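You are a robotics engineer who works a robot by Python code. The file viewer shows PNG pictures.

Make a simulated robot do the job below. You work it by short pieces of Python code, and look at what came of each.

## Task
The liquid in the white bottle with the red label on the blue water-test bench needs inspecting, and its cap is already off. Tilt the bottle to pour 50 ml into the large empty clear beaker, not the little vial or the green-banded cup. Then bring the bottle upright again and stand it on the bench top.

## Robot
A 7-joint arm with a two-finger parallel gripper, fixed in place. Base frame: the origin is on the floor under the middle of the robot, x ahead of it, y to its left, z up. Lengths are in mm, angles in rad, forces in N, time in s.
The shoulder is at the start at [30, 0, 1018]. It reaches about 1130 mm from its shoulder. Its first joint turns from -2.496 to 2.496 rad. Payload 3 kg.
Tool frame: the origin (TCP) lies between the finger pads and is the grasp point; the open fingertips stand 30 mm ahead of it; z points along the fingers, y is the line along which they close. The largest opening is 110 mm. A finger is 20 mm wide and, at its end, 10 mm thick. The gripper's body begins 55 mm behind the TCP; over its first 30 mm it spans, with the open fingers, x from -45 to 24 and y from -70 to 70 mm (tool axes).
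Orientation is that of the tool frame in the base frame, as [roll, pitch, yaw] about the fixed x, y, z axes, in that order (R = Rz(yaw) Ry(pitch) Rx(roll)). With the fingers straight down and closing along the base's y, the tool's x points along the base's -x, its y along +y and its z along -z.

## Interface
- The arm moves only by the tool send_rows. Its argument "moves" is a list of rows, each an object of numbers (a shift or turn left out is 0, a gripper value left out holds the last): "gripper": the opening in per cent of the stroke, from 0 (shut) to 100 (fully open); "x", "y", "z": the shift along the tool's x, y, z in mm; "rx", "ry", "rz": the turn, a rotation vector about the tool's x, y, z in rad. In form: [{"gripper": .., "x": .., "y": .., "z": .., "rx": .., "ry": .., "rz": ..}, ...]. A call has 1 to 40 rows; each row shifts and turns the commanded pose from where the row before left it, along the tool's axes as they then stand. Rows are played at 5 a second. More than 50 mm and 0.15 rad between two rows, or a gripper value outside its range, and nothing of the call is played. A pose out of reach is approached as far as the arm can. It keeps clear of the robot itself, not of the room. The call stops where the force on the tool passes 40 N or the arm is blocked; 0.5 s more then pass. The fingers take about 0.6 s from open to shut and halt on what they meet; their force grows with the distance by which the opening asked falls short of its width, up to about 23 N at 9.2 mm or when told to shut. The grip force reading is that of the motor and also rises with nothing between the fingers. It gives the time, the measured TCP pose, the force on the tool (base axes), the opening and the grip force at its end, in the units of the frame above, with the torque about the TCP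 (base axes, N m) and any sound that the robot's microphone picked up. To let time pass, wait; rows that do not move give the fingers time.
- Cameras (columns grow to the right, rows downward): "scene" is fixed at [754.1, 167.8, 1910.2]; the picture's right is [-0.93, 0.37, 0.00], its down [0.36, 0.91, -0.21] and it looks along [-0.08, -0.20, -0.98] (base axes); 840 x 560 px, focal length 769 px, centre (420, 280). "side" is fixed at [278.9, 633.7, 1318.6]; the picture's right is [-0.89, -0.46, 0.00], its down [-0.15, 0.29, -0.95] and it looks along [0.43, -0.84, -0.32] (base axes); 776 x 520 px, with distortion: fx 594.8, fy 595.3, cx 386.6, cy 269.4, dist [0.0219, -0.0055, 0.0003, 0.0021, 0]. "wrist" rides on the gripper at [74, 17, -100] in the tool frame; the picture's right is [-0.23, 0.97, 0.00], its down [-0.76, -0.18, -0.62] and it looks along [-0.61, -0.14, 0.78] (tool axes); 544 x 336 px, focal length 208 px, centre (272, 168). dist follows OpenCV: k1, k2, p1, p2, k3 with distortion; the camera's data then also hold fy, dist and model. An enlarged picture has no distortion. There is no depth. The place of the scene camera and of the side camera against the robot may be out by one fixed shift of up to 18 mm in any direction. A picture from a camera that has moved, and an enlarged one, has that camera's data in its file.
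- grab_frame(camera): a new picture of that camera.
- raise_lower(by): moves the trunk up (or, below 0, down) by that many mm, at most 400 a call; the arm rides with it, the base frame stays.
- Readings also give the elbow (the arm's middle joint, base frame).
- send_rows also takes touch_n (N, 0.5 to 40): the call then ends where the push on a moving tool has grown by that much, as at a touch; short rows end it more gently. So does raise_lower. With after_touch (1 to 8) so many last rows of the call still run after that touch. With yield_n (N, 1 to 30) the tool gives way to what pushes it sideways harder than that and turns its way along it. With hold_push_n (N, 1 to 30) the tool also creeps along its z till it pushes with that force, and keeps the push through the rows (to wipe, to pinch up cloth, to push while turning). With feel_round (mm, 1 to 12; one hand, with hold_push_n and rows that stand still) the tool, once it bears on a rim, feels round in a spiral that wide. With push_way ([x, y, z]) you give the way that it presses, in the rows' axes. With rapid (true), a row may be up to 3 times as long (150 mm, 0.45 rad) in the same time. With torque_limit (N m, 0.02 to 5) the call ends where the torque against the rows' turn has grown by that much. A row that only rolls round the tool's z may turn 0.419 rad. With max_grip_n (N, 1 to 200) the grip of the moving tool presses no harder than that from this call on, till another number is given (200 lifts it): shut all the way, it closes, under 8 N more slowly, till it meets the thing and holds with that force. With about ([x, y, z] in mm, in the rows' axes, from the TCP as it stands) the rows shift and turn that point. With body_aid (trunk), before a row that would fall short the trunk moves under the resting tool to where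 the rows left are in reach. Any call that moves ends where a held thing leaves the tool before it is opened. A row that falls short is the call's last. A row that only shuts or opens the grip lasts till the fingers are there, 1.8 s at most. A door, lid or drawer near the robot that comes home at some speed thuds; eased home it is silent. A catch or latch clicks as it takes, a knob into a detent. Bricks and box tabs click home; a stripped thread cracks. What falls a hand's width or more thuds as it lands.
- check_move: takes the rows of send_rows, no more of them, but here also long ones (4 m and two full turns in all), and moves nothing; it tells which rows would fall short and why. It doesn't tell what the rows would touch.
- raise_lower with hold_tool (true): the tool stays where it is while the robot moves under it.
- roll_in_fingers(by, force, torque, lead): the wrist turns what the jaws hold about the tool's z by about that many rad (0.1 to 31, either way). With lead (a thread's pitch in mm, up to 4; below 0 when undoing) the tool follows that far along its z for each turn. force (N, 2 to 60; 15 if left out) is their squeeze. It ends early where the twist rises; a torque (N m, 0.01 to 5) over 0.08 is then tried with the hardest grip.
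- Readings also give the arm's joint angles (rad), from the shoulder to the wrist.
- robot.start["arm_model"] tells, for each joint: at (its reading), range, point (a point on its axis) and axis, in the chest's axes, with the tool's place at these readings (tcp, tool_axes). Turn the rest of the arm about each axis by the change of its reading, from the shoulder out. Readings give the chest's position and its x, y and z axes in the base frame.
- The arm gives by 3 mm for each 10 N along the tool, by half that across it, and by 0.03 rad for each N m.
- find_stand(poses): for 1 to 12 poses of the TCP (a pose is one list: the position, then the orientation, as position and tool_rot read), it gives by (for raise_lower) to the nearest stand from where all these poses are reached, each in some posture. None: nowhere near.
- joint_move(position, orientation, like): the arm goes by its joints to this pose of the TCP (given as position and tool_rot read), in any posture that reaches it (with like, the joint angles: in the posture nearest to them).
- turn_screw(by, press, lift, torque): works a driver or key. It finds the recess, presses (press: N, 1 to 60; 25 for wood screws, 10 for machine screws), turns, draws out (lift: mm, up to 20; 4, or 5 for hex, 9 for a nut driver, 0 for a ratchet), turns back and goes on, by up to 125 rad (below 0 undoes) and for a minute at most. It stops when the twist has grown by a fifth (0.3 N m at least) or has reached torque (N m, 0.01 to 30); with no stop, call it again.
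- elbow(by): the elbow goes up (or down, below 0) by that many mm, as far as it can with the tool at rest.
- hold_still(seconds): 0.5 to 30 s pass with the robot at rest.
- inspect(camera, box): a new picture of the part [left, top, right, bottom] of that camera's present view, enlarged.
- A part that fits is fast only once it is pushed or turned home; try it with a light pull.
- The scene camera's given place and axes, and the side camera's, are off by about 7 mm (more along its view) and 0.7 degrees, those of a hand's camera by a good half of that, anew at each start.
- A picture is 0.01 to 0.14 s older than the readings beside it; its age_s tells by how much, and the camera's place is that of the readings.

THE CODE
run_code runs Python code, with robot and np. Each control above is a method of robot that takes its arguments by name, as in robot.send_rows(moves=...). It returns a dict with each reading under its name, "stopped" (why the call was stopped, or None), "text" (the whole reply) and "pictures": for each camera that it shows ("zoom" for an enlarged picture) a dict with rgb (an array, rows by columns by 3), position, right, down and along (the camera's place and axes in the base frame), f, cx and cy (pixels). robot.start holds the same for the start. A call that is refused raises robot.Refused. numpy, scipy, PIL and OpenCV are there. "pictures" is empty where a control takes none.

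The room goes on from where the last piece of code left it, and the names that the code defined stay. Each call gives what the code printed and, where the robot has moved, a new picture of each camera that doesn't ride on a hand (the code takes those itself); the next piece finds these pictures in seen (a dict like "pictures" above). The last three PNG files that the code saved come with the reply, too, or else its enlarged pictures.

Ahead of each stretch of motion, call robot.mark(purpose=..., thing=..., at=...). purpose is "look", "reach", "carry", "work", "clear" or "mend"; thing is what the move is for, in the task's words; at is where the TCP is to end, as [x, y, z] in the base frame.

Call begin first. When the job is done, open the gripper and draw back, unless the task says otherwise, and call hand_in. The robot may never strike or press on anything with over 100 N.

Request:
begin()

```text
The code runs in /workdir/runs/start0.
t: 0.0
position: [545.2, -304.3, 1209.7]
tool_rot: [-3.141, 0.0, -3.14]
force: [0.8, 0.6, 0.6]
moment: [-0.03, -0.04, -0.02]
grip_width: 110.1
gripper_force: 0.1
joint angles: [0.527, 0.215, 0.005, 0.232, -0.007, 0.524, -0.532]
elbow: [344.3, -186.3, 1506.8]
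trunk travel left (down, up): [-396.0, 94.0]
chest position: [0.4, -0.2, 1101.4]
chest axes: [[1.0, -0.0002, -0.0006], [0.0002, 1.0, 0.0], [0.0006, 0.0, 1.0]]
at 0 s; pictures: scene, side
```

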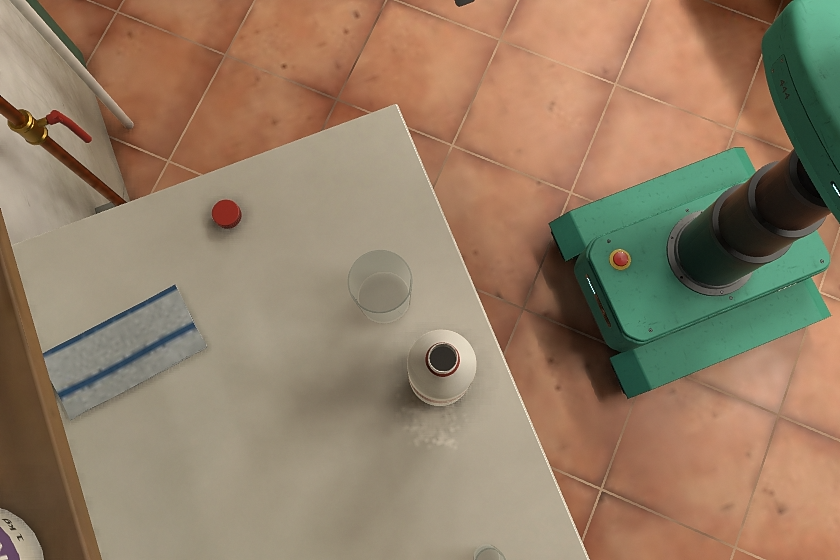

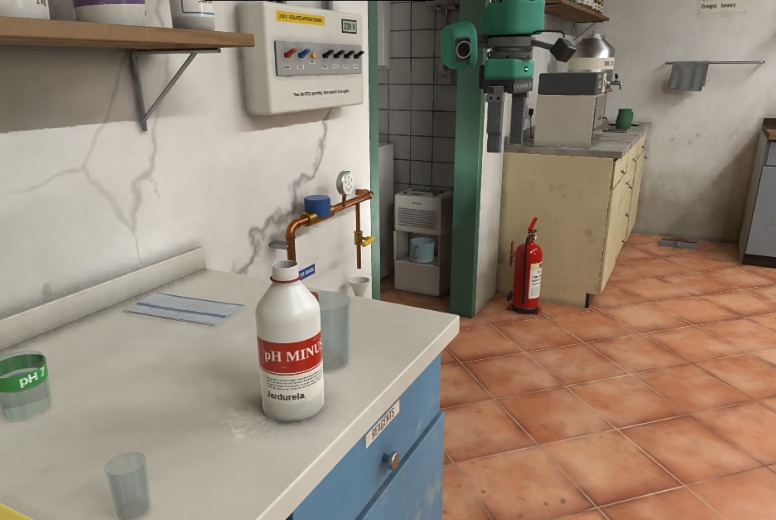

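```python
print(robot.start.keys())
for k,v in robot.start.items():
    if k not in ('pictures',): print(k, v)
for c,p in robot.start['pictures'].items():
    print(c,{k:v for k,v in p.items() if k!='rgb'})
from PIL import Image
def save(p,n): Image.fromarray(np.asarray(p['rgb']).astype('uint8')).save(n)
z1=robot.inspect(camera='scene',box=[320,230,530,430])['pictures']['zoom']
z2=robot.inspect(camera='side',box=[220,245,400,435])['pictures']['zoom']
w=robot.grab_frame(camera='wrist')['pictures']
print(w.keys())
for z in (z1,z2,w['wrist']): print({k:(v if k!='rgb' else v.shape) for k,v in z.items()})
save(z1,'a.png');save(z2,'b.png');save(w['wrist'],'c.png')
```

```text
dict_keys(['stopped', 'text', 't', 'position', 'tool_rot', 'force', 'moment', 'grip_width', 'gripper_force', 'joint angles', 'elbow', 'trunk travel left (down, up)', 'chest position', 'chest axes', 'pictures', 'arm_model'])
stopped None
text t: 0.0
position: [545.2, -304.3, 1209.7]
tool_rot: [-3.141, 0.0, -3.14]
force: [0.8, 0.6, 0.6]
moment: [-0.03, -0.04, -0.02]
grip_width: 110.1
gripper_force: 0.1
joint angles: [0.527, 0.215, 0.005, 0.232, -0.007, 0.524, -0.532]
elbow: [344.3, -186.3, 1506.8]
trunk travel left (down, up): [-396.0, 94.0]
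chest position: [0.4, -0.2, 1101.4]
chest axes: [[1.0, -0.0002, -0.0006], [0.0002, 1.0, 0.0], [0.0006, 0.0, 1.0]]
t 0.0
position [545.2, -304.3, 1209.7]
tool_rot [-3.141, 0.0, -3.14]
force [0.8, 0.6, 0.6]
moment [-0.03, -0.04, -0.02]
grip_width 110.1
gripper_force 0.1
joint angles [0.527, 0.215, 0.005, 0.232, -0.007, 0.524, -0.532]
elbow [344.3, -186.3, 1506.8]
trunk travel left (down, up) [-396.0, 94.0]
chest position [0.4, -0.2, 1101.4]
chest axes [[1.0, -0.0002, -0.0006], [0.0002, 1.0, 0.0], [0.0006, 0.0, 1.0]]
arm_model {'at': [0.52674, 0.21485, 0.00489, 0.23178, -0.00768, 0.52325, -0.53233], 'range': [[-2.46091, 2.46091], [-0.41888, 0.64577], [-0.62832, 0.62832], [-0.29671, 0.64577], [-2.86234, 2.86234], [-0.68068, 0.68068], [-3.00197, 3.00197]], 'point': [[29.4, 0.0, -83.5], [68.5, -22.7, 137.3], [143.0, -66.5, 252.4], [343.1, -185.8, 404.6], [405.1, -222.3, 404.6], [544.3, -304.3, 306.3], [544.3, -304.3, 246.3]], 'axis': [[0.0006, 0.0, -1.0], [1.508, 2.5934, 0.0007], [1.3826, -0.8036, -1.2011], [2.0306, 3.4461, 0.0317], [0.8616, -0.5077, -0.0004], [1.523, 2.5847, 0.0007], [0.0005, -0.0001, -1.0]], 'slides': [False, False, False, False, False, False, False], 'tcp': [544.4, -304.3, 111.3], 'tool_axes': [[-1.0, 0.0002, -0.0005], [0.0002, 1.0, -0.0001], [0.0005, -0.0001, -1.0]]}
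scene {'position': array([ 754.1,  167.8, 1910.2]), 'right': array([-0.9286,  0.3711,  0.    ]), 'down': array([ 0.3628,  0.9078, -0.2102]), 'along': array([-0.078 , -0.1952, -0.9776]), 'f': 769.3, 'cx': 420.0, 'cy': 280.0, 'age_s': 0.1}
wrist {'position': array([ 471.3, -286.8, 1311.3]), 'right': array([2.277e-01, 9.738e-01, 3.000e-04]), 'down': array([ 0.7621, -0.1784,  0.6224]), 'along': array([ 0.6061, -0.1415, -0.7827]), 'f': 207.7, 'cx': 272.0, 'cy': 168.0, 'age_s': 0.032}
side {'position': array([ 278.9,  633.7, 1318.6]), 'right': array([-0.8897, -0.4566,  0.    ]), 'down': array([-0.1475,  0.2874, -0.9464]), 'along': array([ 0.4321, -0.842 , -0.323 ]), 'f': 594.8, 'cx': 386.6, 'cy': 269.4, 'fy': 595.3, 'dist': array([ 0.0219, -0.0055,  0.0003,  0.0021,  0.    ]), 'model': 'radial', 'age_s': 0.091}
dict_keys(['wrist'])
{'position': array([ 754.1,  167.8, 1910.2]), 'right': array([-0.9286,  0.3711,  0.    ]), 'down': array([ 0.3628,  0.9078, -0.2102]), 'along': array([-0.078 , -0.1952, -0.9776]), 'f': 2154.0, 'cx': 406.0, 'cy': 140.0, 'age_s': 0.1, 'rgb': (560, 840, 3)}
{'position': array([ 278.9,  633.7, 1318.6]), 'right': array([-0.8897, -0.4566,  0.    ]), 'down': array([-0.1475,  0.2874, -0.9464]), 'along': array([ 0.4321, -0.842 , -0.323 ]), 'f': 1629.5, 'cx': 597.8, 'cy': 66.8, 'age_s': 0.091, 'rgb': (519, 776, 3)}
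{'position': array([ 471.3, -286.8, 1311.3]), 'right': array([2.277e-01, 9.738e-01, 3.000e-04]), 'down': array([ 0.7621, -0.1784,  0.6224]), 'along': array([ 0.6061, -0.1415, -0.7827]), 'f': 207.7, 'cx': 272.0, 'cy': 168.0, 'age_s': 0.032, 'rgb': (336, 544, 3)}
at 0 s; pictures: a.png, b.png, c.png
```

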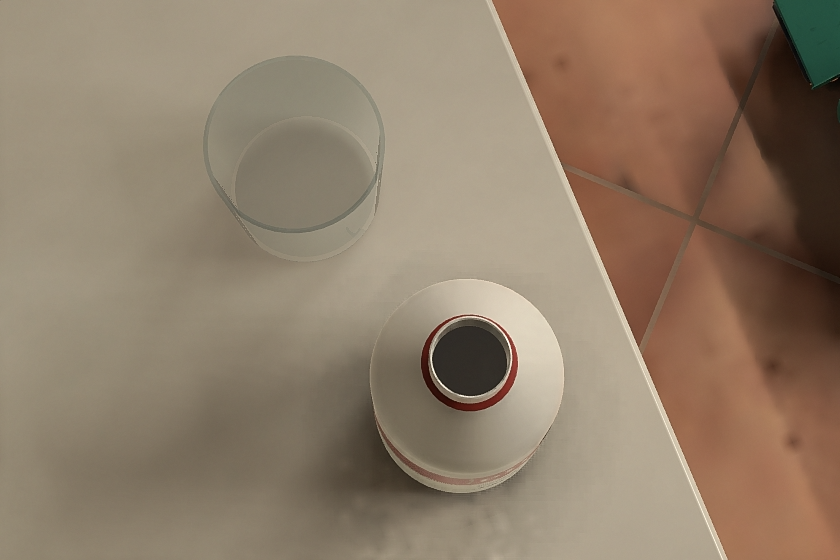

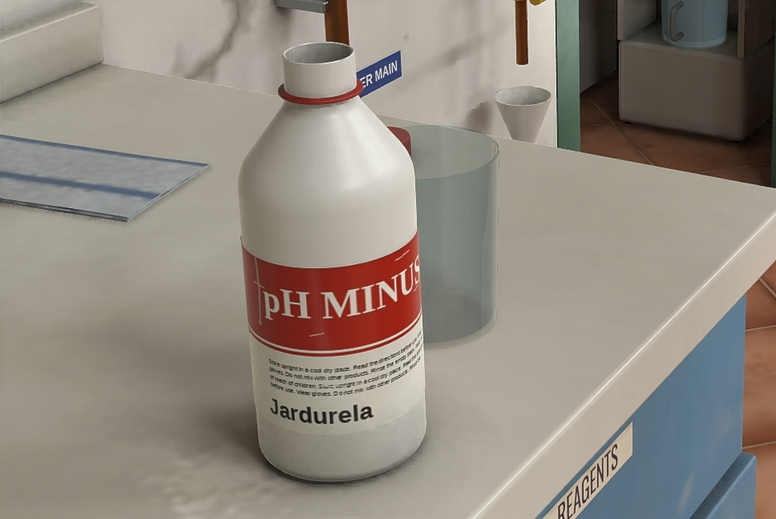

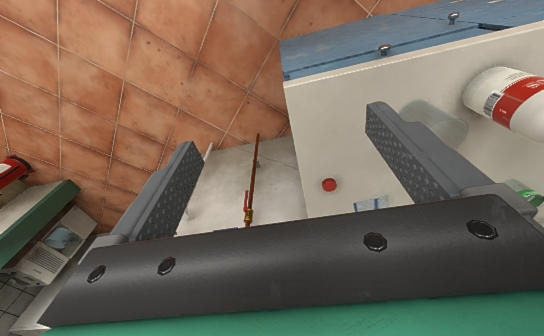

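```python
import cv2
S=robot.start['pictures']
def ray(p,u,v):
    if 'dist' in p and p.get('dist') is not None:
        K=np.array([[p['f'],0,p['cx']],[0,p.get('fy',p['f']),p['cy']],[0,0,1]])
        x,y=cv2.undistortPoints(np.array([[[u,v]]],float),K,np.array(p['dist']))[0,0]
    else:
        x=(u-p['cx'])/p['f'];y=(v-p['cy'])/p['f']
    d=np.array(p['right'])*x+np.array(p['down'])*y+np.array(p['along'])
    return np.array(p['position'],float),d/np.linalg.norm(d)
def proj(p,P):
    P=np.atleast_2d(P)-p['position']
    c=np.stack([P@p['right'],P@p['down'],P@p['along']],1)
    if p.get('dist') is not None:
        K=np.array([[p['f'],0,p['cx']],[0,p.get('fy',p['f']),p['cy']],[0,0,1]])
        return cv2.projectPoints(c,np.zeros(3),np.zeros(3),K,np.array(p['dist']))[0][:,0]
    return np.stack([p['cx']+p['f']*c[:,0]/c[:,2],p['cy']+p['f']*c[:,1]/c[:,2]],1)
def tri(*rs):
    A=np.zeros((3,3));b=np.zeros(3)
    for o,d in rs:
        M=np.eye(3)-np.outer(d,d);A+=M;b+=M@o
    P=np.linalg.solve(A,b)
    return P.round(1),[round(np.linalg.norm(np.cross(P-o,d)),1) for o,d in rs]
def atz(r,z):
    o,d=r;return o+d*(z-o[2])/d[2]
W0=w['wrist']
print('mouth',tri(ray(z1,470,359),ray(z2,318.5,53)))
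print('corner',tri(ray(S['scene'],395,105),ray(S['side'],458,316),ray(W0,284,86)))
print('corner',tri(ray(S['scene'],395,105),ray(S['side'],458,316)))
print('cloth',tri(ray(S['scene'],176,285),ray(S['side'],245,305)))
print('cloth2',tri(ray(S['scene'],207,347),ray(S['side'],215,325)))
print('cap',tri(ray(S['scene'],226,213),ray(W0,329,185)))
z3=robot.inspect(camera='scene',box=[395,320,485,410])['pictures']['zoom']
z4=robot.inspect(camera='scene',box=[335,240,425,330])['pictures']['zoom']
z5=robot.inspect(camera='wrist',box=[380,45,544,165])['pictures']['zoom']
save(z3,'a.png');save(z4,'b.png');save(z5,'c.png')
```

```text
mouth (array([ 696.3,   91.4, 1094.8]), [np.float64(2.2), np.float64(2.2)])
corner (array([ 607.7, -289.5,  894.5]), [np.float64(6.1), np.float64(5.5), np.float64(7.8)])
corner (array([ 610.4, -282.7,  901.2]), [np.float64(2.5), np.float64(2.5)])
cloth (array([ 977.6, -150.2,  902.1]), [np.float64(2.6), np.float64(2.6)])
cloth2 (array([965. , -56.2, 902. ]), [np.float64(3.4), np.float64(3.4)])
cap (array([ 886.6, -222.7,  894.6]), [np.float64(1.1), np.float64(1.1)])
at 0 s; pictures: a.png, b.png, c.png
```

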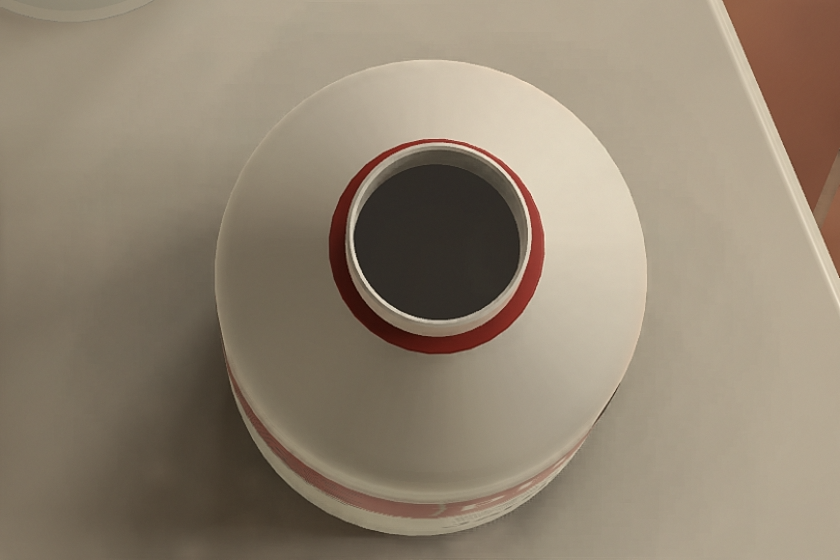

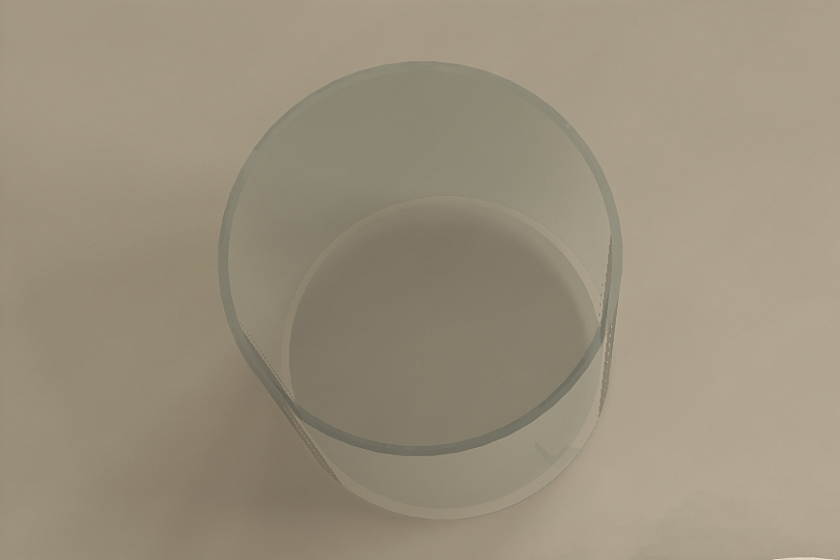

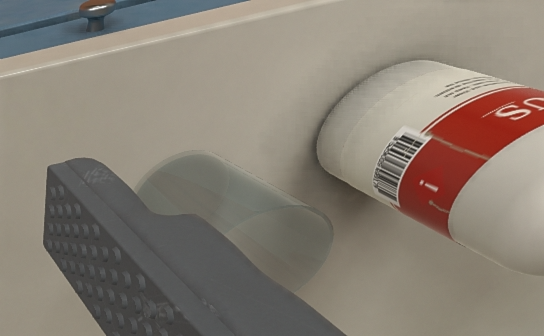

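```python
from PIL import ImageDraw
from scipy.spatial.transform import Rotation as Rot
def Rm(rpy): return Rot.from_euler('xyz',rpy).as_matrix()
def overlay(p,pts,n,r=1,col=(255,0,0)):
    im=Image.fromarray(np.asarray(p['rgb']).astype('uint8'));d=ImageDraw.Draw(im)
    for u,v in proj(p,np.array(pts)): d.ellipse([u-r,v-r,u+r,v+r],fill=col)
    im.save(n)
def fingerpts(pos,rpy,wd):
    R=Rm(rpy);L=[]
    for s in(-1,1):
        for x in(-10,10):
            for t in(0,10):
                L.append(np.array(pos)+R@np.array([x,s*(wd/2+t),30]))
    return np.array(L)
z6=robot.inspect(camera='side',box=[450,60,580,170])['pictures']['zoom']
fp=fingerpts(robot.start['position'],robot.start['tool_rot'],110)
print(proj(z6,fp))
overlay(z6,fp,'a.png',2)
z7=robot.inspect(camera='side',box=[270,280,390,380])['pictures']['zoom']
save(z7,'b.png')
z8=robot.inspect(camera='scene',box=[400,0,540,120])['pictures']['zoom']
print(proj(z8,fp))
overlay(z8,fp,'c.png',2)
```

```text
[[367.3245702  439.63161848]
 [375.1541628  436.16400635]
 [422.97504937 443.22089544]
 [430.4033221  439.69318168]
 [271.60655708 482.02372751]
 [261.92666824 486.3108088 ]
 [332.07603137 486.38916995]
 [322.8744979  490.75901168]]
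[[ 139.30660768 -405.66167402]
 [ 123.38782796 -440.70668761]
 [ 219.28225157 -433.80190535]
 [ 203.20723365 -468.71579705]
 [ 319.45185506   -9.07394848]
 [ 336.30107003   28.0194078 ]
 [ 401.18576613  -38.71932191]
 [ 418.19851261   -1.76874485]]
at 0 s; pictures: a.png, b.png, c.png
```

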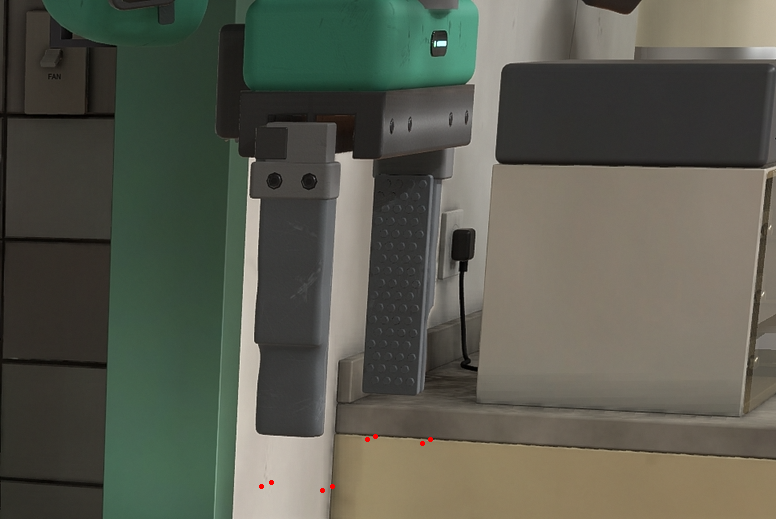

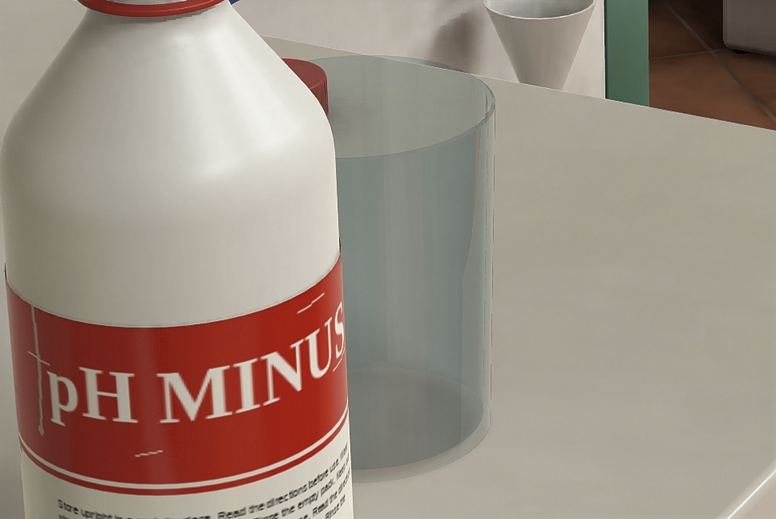

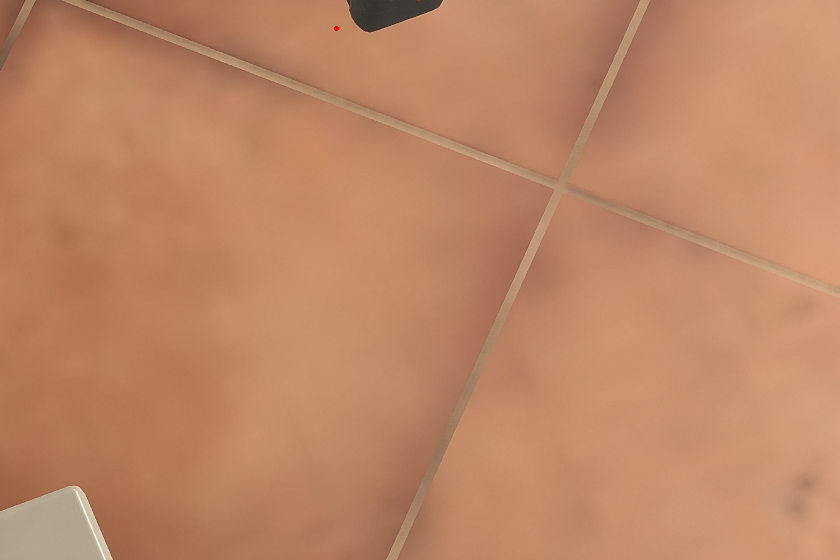

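```python
z9=robot.inspect(camera='side',box=[440,0,620,160])['pictures']['zoom']
save(z9,'a.png')
zb1=robot.inspect(camera='side',box=[230,250,360,340])['pictures']['zoom']
zb2=robot.inspect(camera='side',box=[230,338,360,428])['pictures']['zoom']
save(zb1,'b.png');save(zb2,'c.png')
```

```text
at 0 s; pictures: a.png, b.png, c.png
```

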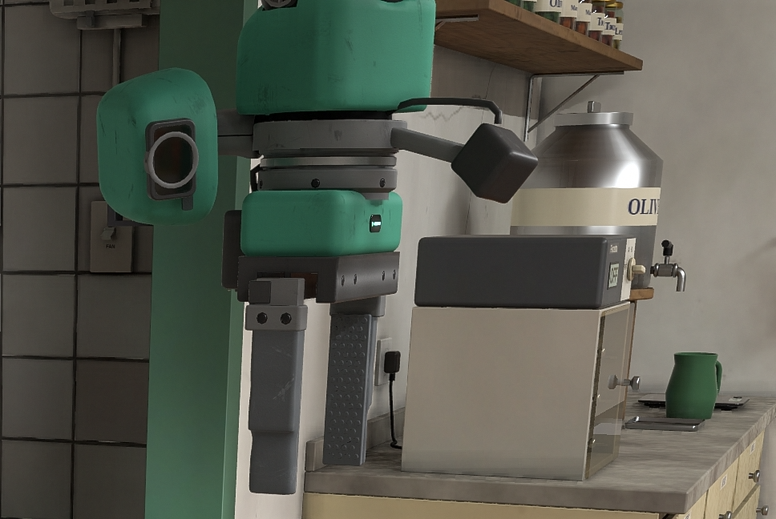

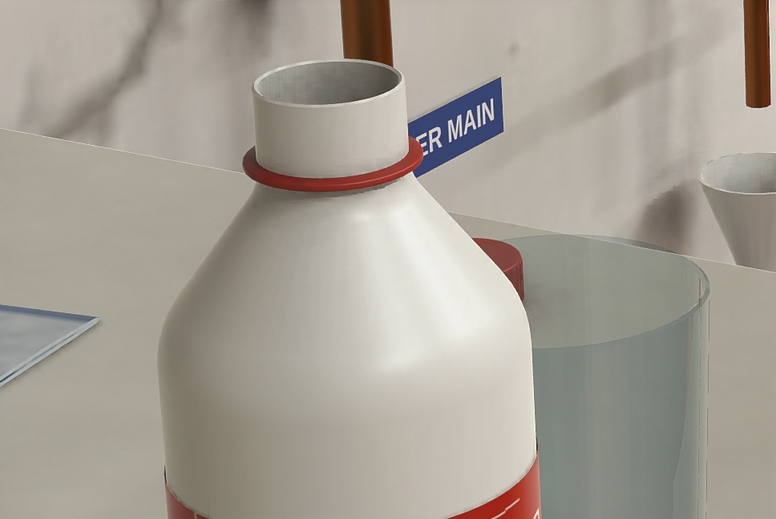

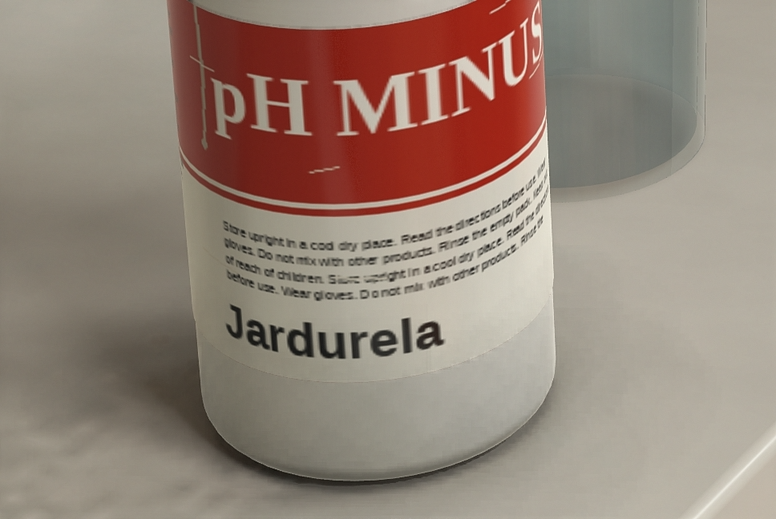

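```python
from scipy.optimize import least_squares
def corr(p,c,Rt=None):
    q=dict(p);t=np.array(c[:3]);rv=np.array(c[3:6])
    if Rt is not None: t=Rt@t;rv=Rt@rv
    R=Rot.from_rotvec(rv).as_matrix()
    q['position']=p['position']+t
    for k in('right','down','along'): q[k]=R@p[k]
    return q
def circ(c,r,z,n=120):
    a=np.linspace(0,2*np.pi,n,endpoint=False)
    return np.stack([c[0]+r*np.cos(a),c[1]+r*np.sin(a),np.full(n,z)],1)
def dcurve(uv,pts,closed=True):
    A=uv;B=np.roll(uv,-1,0)
    if not closed: A=A[:-1];B=B[:-1]
    out=[]
    for q in np.array(pts,float):
        d=B-A;t=np.clip(((q-A)*d).sum(1)/(d*d).sum(1),0,1);e=A+d*t[:,None]-q
        i=np.argmin((e*e).sum(1));n=np.array([-d[i,1],d[i,0]])/np.linalg.norm(d[i]);out.append(e[i]@n)
    return np.array(out)
R0=Rm(robot.start['tool_rot'])
names=['zt','bx','by','bH','bR','nR','kx','ky','kH','kR','kRi','kRb','kRbi','kb','ex','ey','eyaw','c1x','c1y','c2x','c2y']
x0=np.array([885,696,91,195,40,16,730,-30,95,38,36,37,35,3,608,-285,0,977,-150,965,-56]+[0]*21,float)
extra=[]
def unpack(x):
    g=dict(zip(names,x));n=len(names)
    sh=x[n+18:n+21]
    cs=x[n:n+6].copy();cd=x[n+6:n+12].copy();cw=x[n+12:n+18].copy()
    cs[:3]+=sh;cd[:3]+=sh
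    return g,{'scene':cs,'side':cd,'wrist':cw}
def silh(p,c,r,z0,z1,pts):
    out=[]
    for u,v in pts:
        o,d=ray(p,u,v);d2=d[:2]/np.linalg.norm(d[:2]);e=np.array(c)-o[:2]
        out.append(abs(e[0]*d2[1]-e[1]*d2[0])-r)
    return np.array(out)
def res(x,verbose=False):
    g,C=unpack(x);n=len(names);r={}
    sc=lambda p:corr(p,C['scene']);sd=lambda p:corr(p,C['side']);wr=lambda p,R=R0:corr(p,C['wrist'],R)
    b=(g['bx'],g['by']);k=(g['kx'],g['ky']);zt=g['zt']
    r['prior']=x[n:]/np.array([6,6,8,.008,.008,.008]*2+[3,3,3,.005,.005,.005]+[8,8,8])
    r['fing']=(proj(sd(z6),fp[[0,2,5,7]])-np.array([[362,393],[418,396],[256,434],[320,437]])).ravel()/3
    r['fing2']=(proj(sc(z8),fp[[5,7]])-np.array([[364,34],[445,5]])).ravel()/5
    r['mouth_s']=dcurve(proj(sc(z3),circ(b,g['nR'],zt+g['bH'])),[(346,232),(531,232),(438,142),(438,323)])/1.5
    r['mouth_d']=dcurve(proj(sd(zb1),circ(b,g['nR'],zt+g['bH'])),[(251.5,88),(404.5,77),(328,59),(328,107)])/1.5
    r['sil_d']=np.r_[silh(sd(zb1),b,g['bR'],0,0,[(159,380),(164,455),(533,360),(536,430)]),silh(sd(zb2),b,g['bR'],0,0,[(197,350),(554,350)])]/0.3
    r['bot_d']=dcurve(proj(sd(zb2),circ(b,g['bR']-1.5,zt+2.5)),[(365,481),(290,472),(470,459)])/4
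    r['bot_s']=dcurve(proj(sc(z3),circ(b,g['bR'],zt+6)),[(420,535)])/3
    r['bot_w']=dcurve(proj(wr(z5),circ(b,g['bR']-1,zt+3)),[(317,148),(352,88),(400,63)])/3
    r['sil_w']=silh(wr(z5),b,g['bR'],0,0,[(345,184),(480,258),(450,65),(530,87)])/1
    r['krim_s']=dcurve(proj(sc(z4),circ(k,g['kR'],zt+g['kH'])),[(218,260),(622.5,260),(420,61),(420,456)])/1.5
    r['krimi_s']=dcurve(proj(sc(z4),circ(k,g['kRi'],zt+g['kH'])),[(228,260),(613,260),(420,70),(420,446)])/1.5
    r['krim_d']=dcurve(proj(sd(z7),circ(k,g['kR'],zt+g['kH'])),[(370,55),(496,102),(345,158),(430,146),(450,66)])/2
    r['kbot_s']=dcurve(proj(sc(z4),circ(k,g['kRb'],zt)),[(445,519),(340,483),(565,468)])/2
    r['kboti_s']=dcurve(proj(sc(z4),circ(k,g['kRbi'],zt+g['kb'])),[(289,355),(445,506),(445,204),(600,355)])/2
    r['kbot_d']=dcurve(proj(sd(z7),circ(k,g['kRb'],zt)),[(370,482),(491,420),(450,465)])/2
    r['kboti_d']=dcurve(proj(sd(z7),circ(k,g['kRbi'],zt+g['kb'])),[(370,469),(483,412),(440,456)])/2
    r['corner']=np.r_[(proj(sc(z8),[g['ex'],g['ey'],zt])[0]-[76,484])/6,(proj(sd(S['side']),[g['ex'],g['ey'],zt])[0]-[459,315.5])/1.,(proj(wr(W0),[g['ex'],g['ey'],zt])[0]-[284,86])/1.5]
    r['cloth']=np.r_[(proj(sc(S['scene']),[[g['c1x'],g['c1y'],zt+2],[g['c2x'],g['c2y'],zt+2]])-[[176,285],[207,347]]).ravel(),(proj(sd(z2),[[g['c1x'],g['c1y'],zt+2],[g['c2x'],g['c2y'],zt+2]])-[[209,163],[128,219]]).ravel()/2.7]
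    for i,f in enumerate(extra): r['x%d'%i]=f(g,C)
    if verbose:
        for kk,v in r.items(): print(kk,np.round(v,1))
    return np.concatenate(list(r.values()))
sol=least_squares(res,x0,x_scale='jac')
res(sol.x,True);G,C=unpack(sol.x)
sdv=np.sqrt(np.diag(np.linalg.pinv(sol.jac.T@sol.jac)))
print({k:(round(float(v),1),round(float(s),1)) for (k,v),s in zip(G.items(),sdv)});print(C)
```

```text
prior [ 0.6 -0.2 -0.1 -1.2  0.2  0.2 -0.5  0.5 -0.8  0.4 -0.5 -0.3 -1.  -1.
  1.8  2.1 -0.2  0.4  0.1  0.4 -0.9]
fing [ 0.2 -0.2  0.1 -0.2  0.5  0.3 -0.5  0.6]
fing2 [-0.5  0.1 -0.3 -0.1]
mouth_s [-0.5 -0.5  0.5  1. ]
mouth_d [-0.5  0.1 -0.4 -0.3]
sil_d [-0.8  0.   0.2  0.2  0.  -0.8]
bot_d [-0.3  0.2 -0.3]
bot_s [-0.5]
bot_w [1.3 0.6 0.3]
sil_w [1.1 0.9 0.8 1.1]
krim_s [-0.3  0.1  0.1 -0.5]
krimi_s [-0.   0.1  0.1 -0.1]
krim_d [ 0.5 -0.2  0.7  0.9  0.9]
kbot_s [ 0.3  0.2 -0.2]
kboti_s [-0.2  0.6  0.3 -0.4]
kbot_d [ 0.4 -0.3 -0.5]
kboti_d [ 0.5 -0.3 -0.7]
corner [ 0.3 -0.   0.5 -0.4  0.7  0.9]
cloth [-0.1  0.1  0.2 -0.3  0.2  0.3 -0.5 -0. ]
code5:65: RuntimeWarning: invalid value encountered in sqrt
  sdv=np.sqrt(np.diag(np.linalg.pinv(sol.jac.T@sol.jac)))
{'zt': (879.1, 2.6), 'bx': (699.8, 1.8), 'by': (84.7, 2.7), 'bH': (197.8, 1.8), 'bR': (40.0, 0.3), 'nR': (15.9, 0.2), 'kx': (729.4, 1.8), 'ky': (-40.9, 2.0), 'kH': (100.5, 1.0), 'kR': (39.9, 0.3), 'kRi': (38.0, 0.3), 'kRb': (35.9, 0.4), 'kRbi': (33.7, 0.3), 'kb': (2.8, 0.6), 'ex': (610.3, 1.5), 'ey': (-299.2, 2.1), 'eyaw': (300788.7, nan), 'c1x': (986.2, 3.8), 'c1y': (-161.1, 2.6), 'c2x': (973.0, 3.7), 'c2y': (-65.2, 2.8)}
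{'scene': array([ 4.05410443e+00,  1.95345994e+00, -7.95224329e+00, -9.92849616e-03,
        1.52200300e-03,  1.61267139e-03]), 'side': array([-2.77817030e+00,  5.77958213e+00, -1.36327888e+01,  3.06178618e-03,
       -3.73544040e-03, -2.05715383e-03]), 'wrist': array([-3.10306160e+00, -2.88021791e+00,  5.26115390e+00,  1.05643536e-02,
       -1.14963877e-03,  1.96971853e-03])}
at 0 s; pictures: none, as the robot has not moved
```

```python
sd=lambda p:corr(p,C['side']);sc=lambda p:corr(p,C['scene'])
def rz(p,u,v,c):
    o,d=ray(p,u,v);n=np.linalg.norm(d[:2]);d2=d[:2]/n;e=np.array(c)-o[:2]
    s=e@d2/n
    return round(abs(e[0]*d2[1]-e[1]*d2[0]),1),round(o[2]+s*d[2]-G['zt'],1)
for uv in [(255,145),(243,165),(254,188),(215,245),(175,302),(162,332),(158,360),(165,468),(409,135),(423,152),(416,178),(470,235),(515,290),(528,320),(532,350)]:
    print(uv,rz(sd(zb1),*uv,(G['bx'],G['by'])))
print('edge',[atz(ray(sc(S['scene']),u,v),G['zt']).round(0) for u,v in[(397,106),(587,558)]])
print('vial',tri(ray(sc(S['scene']),489,560),ray(sd(S['side']),126,463)))
print('cup',atz(ray(sd(S['side']),27,408),G['zt']))
# hand parts in tool frame (taken in the plane tool y=0)
for uv in [(97,130),(170,68),(160,224),(218,160),(538,160),(497,203),(490,123),(236,70),(435,50)]:
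    o,d=ray(sd(z9),*uv);P=o+d*(-304.3-o[1])/d[1];print(uv,(R0.T@(P-robot.start['position'])).round(0))
AM=robot.start['arm_model']
def fk(q,chest=np.array(robot.start['chest position']),pts=False):
    T=np.eye(4);Ps=[]
    for i in range(7):
        a=np.array(AM['axis'][i]);p=np.array(AM['point'][i]);Ps.append(T[:3,:3]@p+T[:3,3]+chest)
        R=Rot.from_rotvec(a*(q[i]-AM['at'][i])).as_matrix();M=np.eye(4);M[:3,:3]=R;M[:3,3]=p-R@p;T=T@M
    P=T[:3,:3]@np.array(AM['tcp'])+T[:3,3]+chest;R=T[:3,:3]@np.array(AM['tool_axes']).T
    return (P,R,np.array(Ps)) if pts else (P,R)
rng=np.array(AM['range'])
def ik(P,R,q0):
    def f(q):
        p,r=fk(q);return np.r_[p-P,Rot.from_matrix(r@R.T).as_rotvec()*300,(q-q0)*np.array([1,3,2,4,1,3,1])*1.0]
    s=least_squares(f,np.clip(q0,rng[:,0]+1e-4,rng[:,1]-1e-4),bounds=(rng[:,0],rng[:,1]));return s.x,np.linalg.norm(s.fun[:6])
q0=np.array(robot.start['joint angles'])
def Rg(yaw,down,roll=0):
    return (Rot.from_euler('z',yaw,degrees=True)*Rot.from_euler('y',90+down,degrees=True)*Rot.from_euler('z',roll,degrees=True)).as_matrix()
print(Rg(0,90).round(2))
for dn in(0,10,20):
  for yaw in (0,10):
    q,e=ik(np.array([695,85,970]),Rg(yaw,dn),q0);print(dn,yaw,q.round(2),round(e,1),fk(q,pts=True)[2][[3,5]].round(0).tolist())
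```

```text
(255, 145) (np.float64(16.1), np.float64(185.1))
(243, 165) (np.float64(18.9), np.float64(180.8))
(254, 188) (np.float64(17.0), np.float64(175.5))
(215, 245) (np.float64(25.9), np.float64(163.4))
(175, 302) (np.float64(35.1), np.float64(151.4))
(162, 332) (np.float64(38.3), np.float64(144.9))
(158, 360) (np.float64(39.6), np.float64(138.6))
(165, 468) (np.float64(40.0), np.float64(113.4))
(409, 135) (np.float64(16.1), np.float64(185.1))
(423, 152) (np.float64(18.8), np.float64(181.2))
(416, 178) (np.float64(17.0), np.float64(175.4))
(470, 235) (np.float64(27.8), np.float64(161.8))
(515, 290) (np.float64(36.9), np.float64(148.8))
(528, 320) (np.float64(39.4), np.float64(141.7))
(532, 350) (np.float64(40.0), np.float64(134.6))
edge [array([ 611., -296.,  879.]), array([612., 366., 879.])]
vial (array([730.5, 315.5, 935.5]), [np.float64(1.4), np.float64(1.4)])
cup [1013.13201319  244.44581995  879.09919036]
(97, 130) [-117.   -0. -132.]
(170, 68) [ -81.   -0. -159.]
(160, 224) [-83.  -0. -88.]
(218, 160) [ -55.   -0. -117.]
(538, 160) [  94.    0. -115.]
(497, 203) [ 78.   0. -97.]
(490, 123) [  72.    0. -131.]
(236, 70) [ -48.   -0. -157.]
(435, 50) [  45.   -0. -162.]
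[[-1.  0.  0.]
 [ 0.  1.  0.]
 [-0.  0. -1.]]
0 0 [ 0.41  0.45 -0.45  0.27  0.59 -0.32 -0.17] 0.0 [[446.0, 43.0, 1214.0], [500.0, 85.0, 970.0]]
0 10 [ 0.71  0.44 -0.62  0.21  0.51 -0.26 -0.14] 0.0 [[410.0, 1.0, 1200.0], [503.0, 51.0, 970.0]]
10 0 [ 0.29  0.42 -0.39  0.31  0.57 -0.27 -0.09] 0.0 [[455.0, 63.0, 1252.0], [503.0, 85.0, 1004.0]]
10 10 [ 0.51  0.4  -0.54  0.28  0.47 -0.23  0.02] 0.0 [[429.0, 43.0, 1245.0], [506.0, 52.0, 1004.0]]
20 0 [ 0.21  0.39 -0.33  0.33  0.52 -0.21 -0.06] 0.0 [[459.0, 72.0, 1284.0], [512.0, 85.0, 1037.0]]
20 10 [ 0.36  0.38 -0.45  0.31  0.35 -0.18  0.13] 0.0 [[441.0, 67.0, 1279.0], [515.0, 53.0, 1037.0]]
at 0 s; pictures: none, as the robot has not moved
```

```python
from scipy.spatial.transform import Slerp
cmdP=np.array(robot.start['position'],float);cmdR=R0.copy()
def rows_from(poses,P=None,R=None,grip=None):
    P=cmdP.copy() if P is None else P;R=cmdR.copy() if R is None else R;L=[]
    for i,(p,r) in enumerate(poses):
        d=R.T@(p-P);rv=Rot.from_matrix(R.T@r).as_rotvec()
        row=dict(zip(('x','y','z','rx','ry','rz'),map(float,np.r_[d,rv])))
        if grip is not None and grip[i] is not None: row['gripper']=float(grip[i])
        L.append(row);P=p;R=r
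    return L
def ease(t): return t*t*(3-2*t)
def slerp(Ra,Rb,t): return Ra@Rot.from_rotvec(Rot.from_matrix(Ra.T@Rb).as_rotvec()*t).as_matrix()
def bez(Ps,t):
    Ps=[np.array(p,float) for p in Ps]
    while len(Ps)>1: Ps=[a*(1-t)+b*t for a,b in zip(Ps,Ps[1:])]
    return Ps[0]
YG=20;DN=10;HG=88
RG=Rg(YG,DN);zg=RG[:,2]
PG=np.array([G['bx'],G['by'],G['zt']+HG])-8*zg
PP=PG-95*zg
N=22
path=[(bez([cmdP,cmdP+[0,140,-70],PP-60*zg+[0,-10,20],PP],ease(i/N)),slerp(cmdR,RG,ease(min(1,i/(N-1))))) for i in range(1,N+1)]
rows=rows_from(path)
print(max(np.linalg.norm([r['x'],r['y'],r['z']]) for r in rows),max(np.linalg.norm([r['rx'],r['ry'],r['rz']]) for r in rows))
ab=RG.T@np.array([0,0,1.])
for roll in(70,-70): print(roll,Rg(65,DN,roll)@ab)
more=[(PG,RG),(PG+[0,0,30],RG),(np.array([650,50,1000.]),Rg(45,DN,30)),(np.array([612,20,990.]),Rg(68,DN,60)),(np.array([610,20,1020.]),Rg(70,DN,90))]
print(robot.check_move(moves=rows_from(path+more))['text'])
q=q0
for p,r in path[1::3]+more:
    q,e=ik(p,r,q);print(p.round(0),q.round(2),round(e,1),fk(q,pts=True)[2][[3,5]].round(0).tolist())
```

```text
34.032295315765964 0.10219926821417777
70 [ 0.79115874 -0.49307677  0.36186066]
-70 [-0.88626576  0.28911912  0.36186066]
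would fall short: row 13, 14, 15, 16, 17, 18, 19, 20, 21, 22 (row 13: joint 4 at its end (1 is at the shoulder); short by 7.0 mm and 0.017 rad; another posture of the arm reaches the last pose; with body_aid the robot looks for a place from which the rows are in reach)
[ 545. -294. 1205.] [ 0.52  0.21  0.01  0.25  0.01  0.5  -0.54] 0.0 [[341.0, -183.0, 1511.0], [538.0, -296.0, 1400.0]]
[ 546. -247. 1180.] [ 0.47  0.19  0.04  0.32  0.07  0.38 -0.58] 0.0 [[327.0, -174.0, 1529.0], [507.0, -255.0, 1371.0]]
[ 548. -172. 1136.] [ 0.34  0.19  0.15  0.41  0.1   0.2  -0.72] 0.0 [[321.0, -186.0, 1520.0], [464.0, -190.0, 1311.0]]
[ 554.  -86. 1082.] [ 0.07  0.21  0.43  0.46 -0.16  0.01 -0.82] 0.0 [[325.0, -219.0, 1436.0], [425.0, -120.0, 1225.0]]
[ 567.  -14. 1034.] [-0.22  0.24  0.63  0.46 -0.68 -0.11 -0.59] 0.0 [[342.0, -186.0, 1345.0], [406.0, -62.0, 1133.0]]
[ 585.   31. 1002.] [-0.43  0.31  0.63  0.43 -0.92 -0.23 -0.3 ] 0.0 [[389.0, -110.0, 1299.0], [409.0, -29.0, 1060.0]]
[601.  48. 987.] [-0.55  0.35  0.63  0.4  -0.98 -0.29 -0.15] 0.0 [[405.0, -62.0, 1272.0], [420.0, -18.0, 1023.0]]
[692.  82. 968.] [-0.65  0.41  0.48  0.29 -0.82 -0.26  0.22] 0.0 [[442.0, 45.0, 1244.0], [512.0, 16.0, 1002.0]]
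[692.  82. 998.] [-0.62  0.38  0.49  0.31 -0.84 -0.25  0.15] 0.0 [[440.0, 27.0, 1275.0], [512.0, 16.0, 1032.0]]
[ 650.   50. 1000.] [-0.37  0.4   0.38  0.36 -1.32 -0.34  0.85] 0.0 [[458.0, -28.0, 1274.0], [514.0, -86.0, 1034.0]]
[612.  20. 990.] [-0.18  0.43  0.28  0.35 -1.67 -0.42  1.45] 0.0 [[471.0, -61.0, 1248.0], [540.0, -158.0, 1024.0]]
[ 610.   20. 1020.] [-0.12  0.41  0.24  0.37 -1.69 -0.42  1.97] 0.0 [[472.0, -69.0, 1279.0], [544.0, -160.0, 1054.0]]
at 0 s; pictures: scene, side
```

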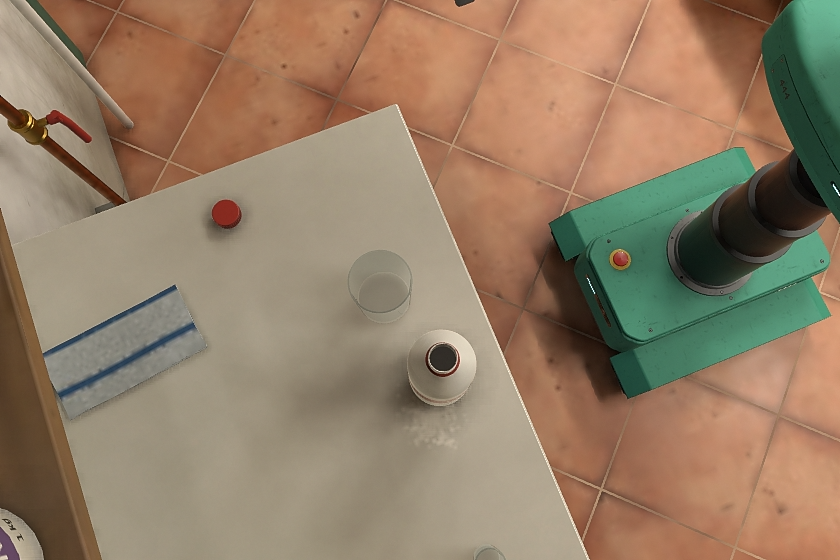

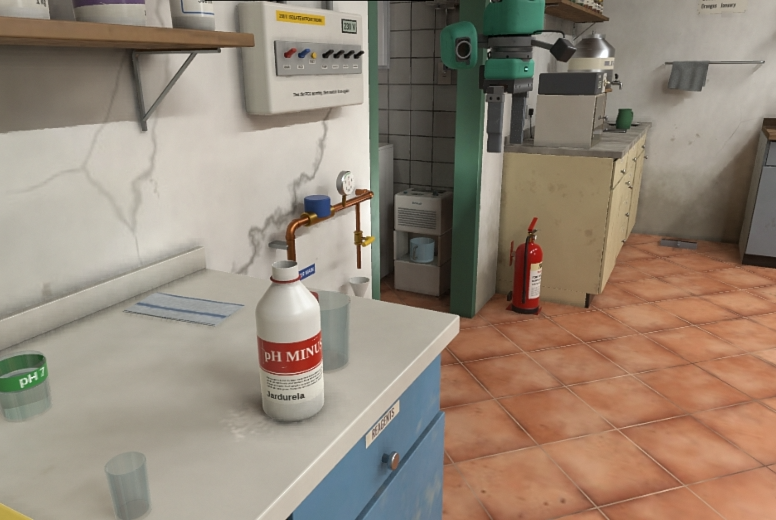

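```python
def mkpath(YG,DN,back,up,c1,c2,N=22,lag=0):
    RG=Rg(YG,DN);zg=RG[:,2];PG=np.array([G['bx'],G['by'],G['zt']+HG])-8*zg;PP=PG-back*zg+[0,0,up]
    path=[(bez([cmdP,cmdP+c1,PP+c2,PP],ease(i/N)),slerp(cmdR,RG,ease(i/N)**(1+lag))) for i in range(1,N+1)]
    return path+[(PP+(PG-PP)*t,RG) for t in(.33,.66,1)]
for args in [(20,10,95,0,[40,140,-50],[0,-60,30]),(20,10,75,0,[60,140,-40],[-10,-60,30]),(20,10,75,0,[60,140,-40],[-10,-60,30],22,.6),(30,10,80,0,[60,140,-40],[-10,-60,30],22,.5),(10,10,80,0,[60,140,-40],[-10,-60,30],22,.5),(20,15,80,0,[60,140,-40],[-10,-60,30],22,.5)]:
    print(args,robot.check_move(moves=rows_from(mkpath(*args)))['text'])
rpy=lambda R:list(map(float,Rot.from_matrix(R).as_euler('xyz')))
print(robot.find_stand(poses=[list(map(float,p))+rpy(r) for p,r in path[9::2]+more])['text'])
```

```text
(20, 10, 95, 0, [40, 140, -50], [0, -60, 30]) would fall short: row 17, 18, 19, 21 (row 17: joint 4 at its end (1 is at the shoulder); short by 7.0 mm and 0.035 rad; another posture of the arm reaches the last pose; with body_aid the robot looks for a place from which the rows are in reach)
(20, 10, 75, 0, [60, 140, -40], [-10, -60, 30]) every row is in reach
(20, 10, 75, 0, [60, 140, -40], [-10, -60, 30], 22, 0.6) every row is in reach
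(30, 10, 80, 0, [60, 140, -40], [-10, -60, 30], 22, 0.5) every row is in reach
(10, 10, 80, 0, [60, 140, -40], [-10, -60, 30], 22, 0.5) would fall short: row 17, 18, 19, 20 (row 17: joint 4 at its end (1 is at the shoulder); short by 6.0 mm and 0.035 rad; another posture of the arm reaches the last pose; with body_aid the robot looks for a place from which the rows are in reach)
(20, 15, 80, 0, [60, 140, -40], [-10, -60, 30], 22, 0.5) every row is in reach
by: -300.0
at 0 s; pictures: scene, side
```

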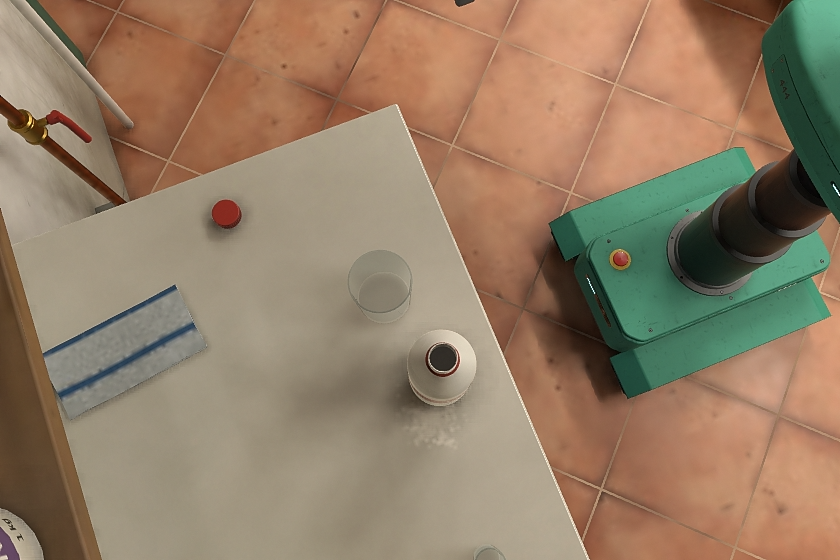

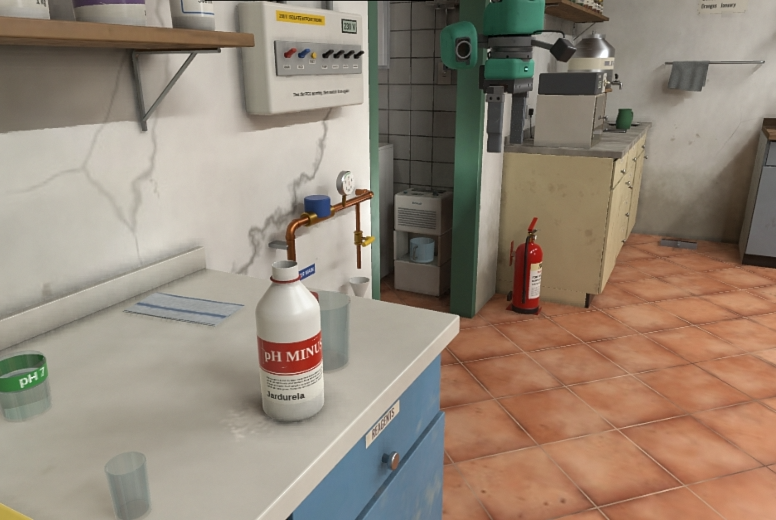

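```python
def box(x,y,z,s=5):
    g=[np.linspace(a,b,max(2,int(abs(b-a)/s)+1)) for a,b in(x,y,z)]
    return np.stack(np.meshgrid(*g),-1).reshape(-1,3)
def hand(wd):
    return np.vstack([box((-10,10),(wd/2,wd/2+10),(0,30)),box((-10,10),(-wd/2-10,-wd/2),(0,30)),box((-11,11),(wd/2,wd/2+15),(-55,5)),box((-11,11),(-wd/2-15,-wd/2),(-55,5)),
      box((-45,24),(-70,70),(-85,-55)),box((-45,30),(-55,55),(-135,-85),8),box((-118,-50),(-50,50),(-160,-88),8),box((58,96),(-8,42),(-133,-95)),box((-50,50),(-50,50),(-230,-135),10)])
prof=np.array([(0,36),(4,40),(135,40),(142,39.3),(146,38),(151.4,35.1),(163,26.5),(175.5,17),(178,16),(197.8,16)])
def d_beaker(P):
    r=np.hypot(P[:,0]-G['kx'],P[:,1]-G['ky']);z=P[:,2]-G['zt']
    a=np.array([G['kRb']-1,0]);b=np.array([G['kR']-1,G['kH']]);q=np.stack([r,z],1)
    t=np.clip((q-a)@(b-a)/((b-a)@(b-a)),0,1);return (np.linalg.norm(q-a-t[:,None]*(b-a),axis=1)-1).min()
def d_bottle(P):
    r=np.hypot(P[:,0]-G['bx'],P[:,1]-G['by']);z=P[:,2]-G['zt']
    return np.hypot(np.maximum(r-np.interp(z,prof[:,0],prof[:,1]),0),np.maximum(z-198,0)).min()
def d_table(P):
    return np.hypot(np.maximum(611-P[:,0],0),np.maximum(P[:,2]-G['zt'],0)).min()
YG=26;DN=13
RG=Rg(YG,DN);zg=RG[:,2];PG=np.array([G['bx'],G['by'],G['zt']+HG])-8*zg
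pa=mkpath(YG,DN,80,0,[55,140,-40],[-25,-45,22],22,.35)
H=hand(110)
for p,r in pa:
    Q=H@r.T+p;print(p.round(0),round(d_beaker(Q)),round(d_bottle(Q)),round(d_table(Q)))
more=[(PG+[0,0,30],RG),(np.array([650,50,1000.]),Rg(45,DN,30)),(np.array([612,20,990.]),Rg(68,DN,60)),(np.array([610,20,1020.]),Rg(70,DN,90))]
rows=rows_from(pa)
print(max(np.linalg.norm([r['x'],r['y'],r['z']]) for r in rows),max(np.linalg.norm([r['rx'],r['ry'],r['rz']]) for r in rows))
print(robot.check_move(moves=rows_from(pa+more))['text'])
```

```text
[ 546. -302. 1209.] 298 351 305
[ 549. -294. 1207.] 291 343 302
[ 553. -283. 1203.] 280 330 297
[ 558. -267. 1197.] 265 312 290
[ 564. -248. 1188.] 247 291 281
[ 570. -226. 1177.] 227 266 269
[ 576. -201. 1164.] 205 238 253
[ 582. -175. 1148.] 183 209 236
[ 587. -148. 1130.] 161 180 216
[ 591. -120. 1111.] 141 151 196
[ 595.  -93. 1092.] 125 126 177
[ 599.  -67. 1072.] 106 105 158
[ 602.  -44. 1054.] 80 79 141
[ 605.  -22. 1037.] 60 57 126
[ 608.   -4. 1023.] 44 45 114
[ 611.   11. 1011.] 34 39 104
[ 614.   23. 1002.] 28 37 98
[617.  33. 996.] 26 37 94
[619.  39. 991.] 26 37 92
[621.  44. 989.] 27 37 91
[622.  46. 987.] 27 37 91
[623.  47. 987.] 27 37 91
[646.  58. 981.] 21 22 71
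[669.  70. 975.] 16 15 48
[693.  81. 969.] 16 13 25
33.8295180114521 0.10649496243380159
every row is in reach
at 0 s; pictures: scene, side
```

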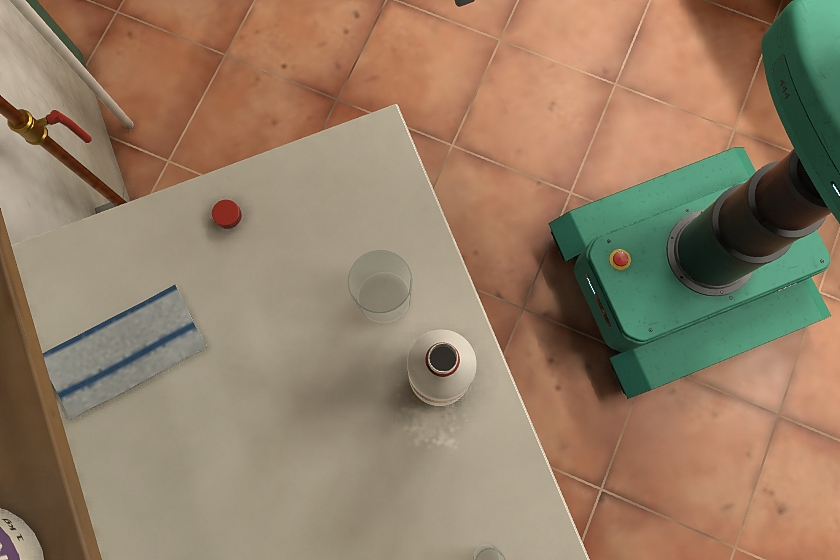

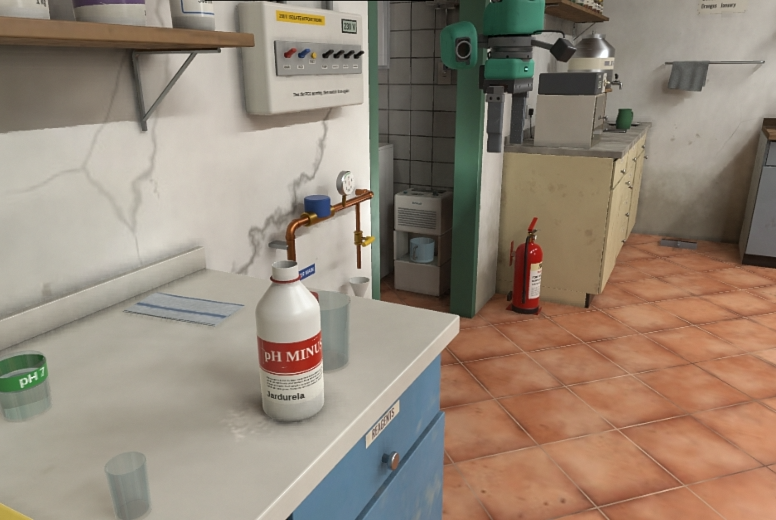

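```python
def go(poses,grip=None,**kw):
    global cmdP,cmdR,last
    r=robot.send_rows(moves=rows_from(poses,grip=grip),**kw);last=r
    cmdP,cmdR=np.array(poses[-1][0],float),poses[-1][1].copy()
    eP=np.array(r['position'])-cmdP;eR=Rot.from_matrix(Rm(r['tool_rot'])@cmdR.T).as_rotvec()
    print('t',r['t'],'stopped',r['stopped'],'pos',r['position'],'err',eP.round(1),eR.round(4),'F',r['force'],'M',r['moment'],'w',r['grip_width'],r['gripper_force'])
    return r
robot.mark(purpose='reach',thing='white bottle with the red label',at=[float(v) for v in PG])
r1=go(pa[:22]);print(r1['text'])
fp1=fingerpts(r1['position'],r1['tool_rot'],110)
W1=robot.grab_frame(camera='wrist')['pictures']['wrist'];R1=Rm(r1['tool_rot'])
y1=robot.inspect(camera='scene',box=[380,250,590,420])['pictures']['zoom']
y2=robot.inspect(camera='side',box=[290,280,440,380])['pictures']['zoom']
overlay(sc(y1),fp1,'a.png');overlay(sd(y2),fp1,'b.png');save(W1,'c.png')
print(proj(sc(y1),fp1).round(0).tolist(),proj(sd(y2),fp1).round(0).tolist())
```

```text
t 5.0 stopped None pos [624.2, 47.3, 987.6] err [1.5 0.2 0.7] [ 0.0033 -0.0019 -0.0028] F [0.0, -0.3, 0.8] M [0.03, 0.02, 0.0] w 110.1 0.0
t: 5.0
position: [624.2, 47.3, 987.6]
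tool_rot: [3.132, 1.347, -2.7]
force: [0.0, -0.3, 0.8]
moment: [0.03, 0.02, 0.0]
grip_width: 110.1
gripper_force: 0.0
joint angles: [0.131, 0.309, 0.536, 0.599, -1.126, -0.302, -0.635]
elbow: [338.1, -204.2, 1210.9]
joints allow a turn about the tool's z of: [3.665, -3.665]
trunk travel left (down, up): [-396.0, 94.0]
chest position: [0.5, 0.9, 1103.4]
chest axes: [[1.0, -0.0001, -0.0005], [0.0001, 1.0, 0.0001], [0.0005, -0.0001, 1.0]]
[[259.0, 174.0], [239.0, 156.0], [266.0, 175.0], [246.0, 158.0], [486.0, 376.0], [507.0, 395.0], [488.0, 373.0], [509.0, 392.0]] [[233.0, 167.0], [237.0, 152.0], [253.0, 235.0], [256.0, 220.0], [184.0, 356.0], [178.0, 376.0], [206.0, 433.0], [201.0, 454.0]]
at 5 s; pictures: scene, side, a.png, b.png, c.png
```

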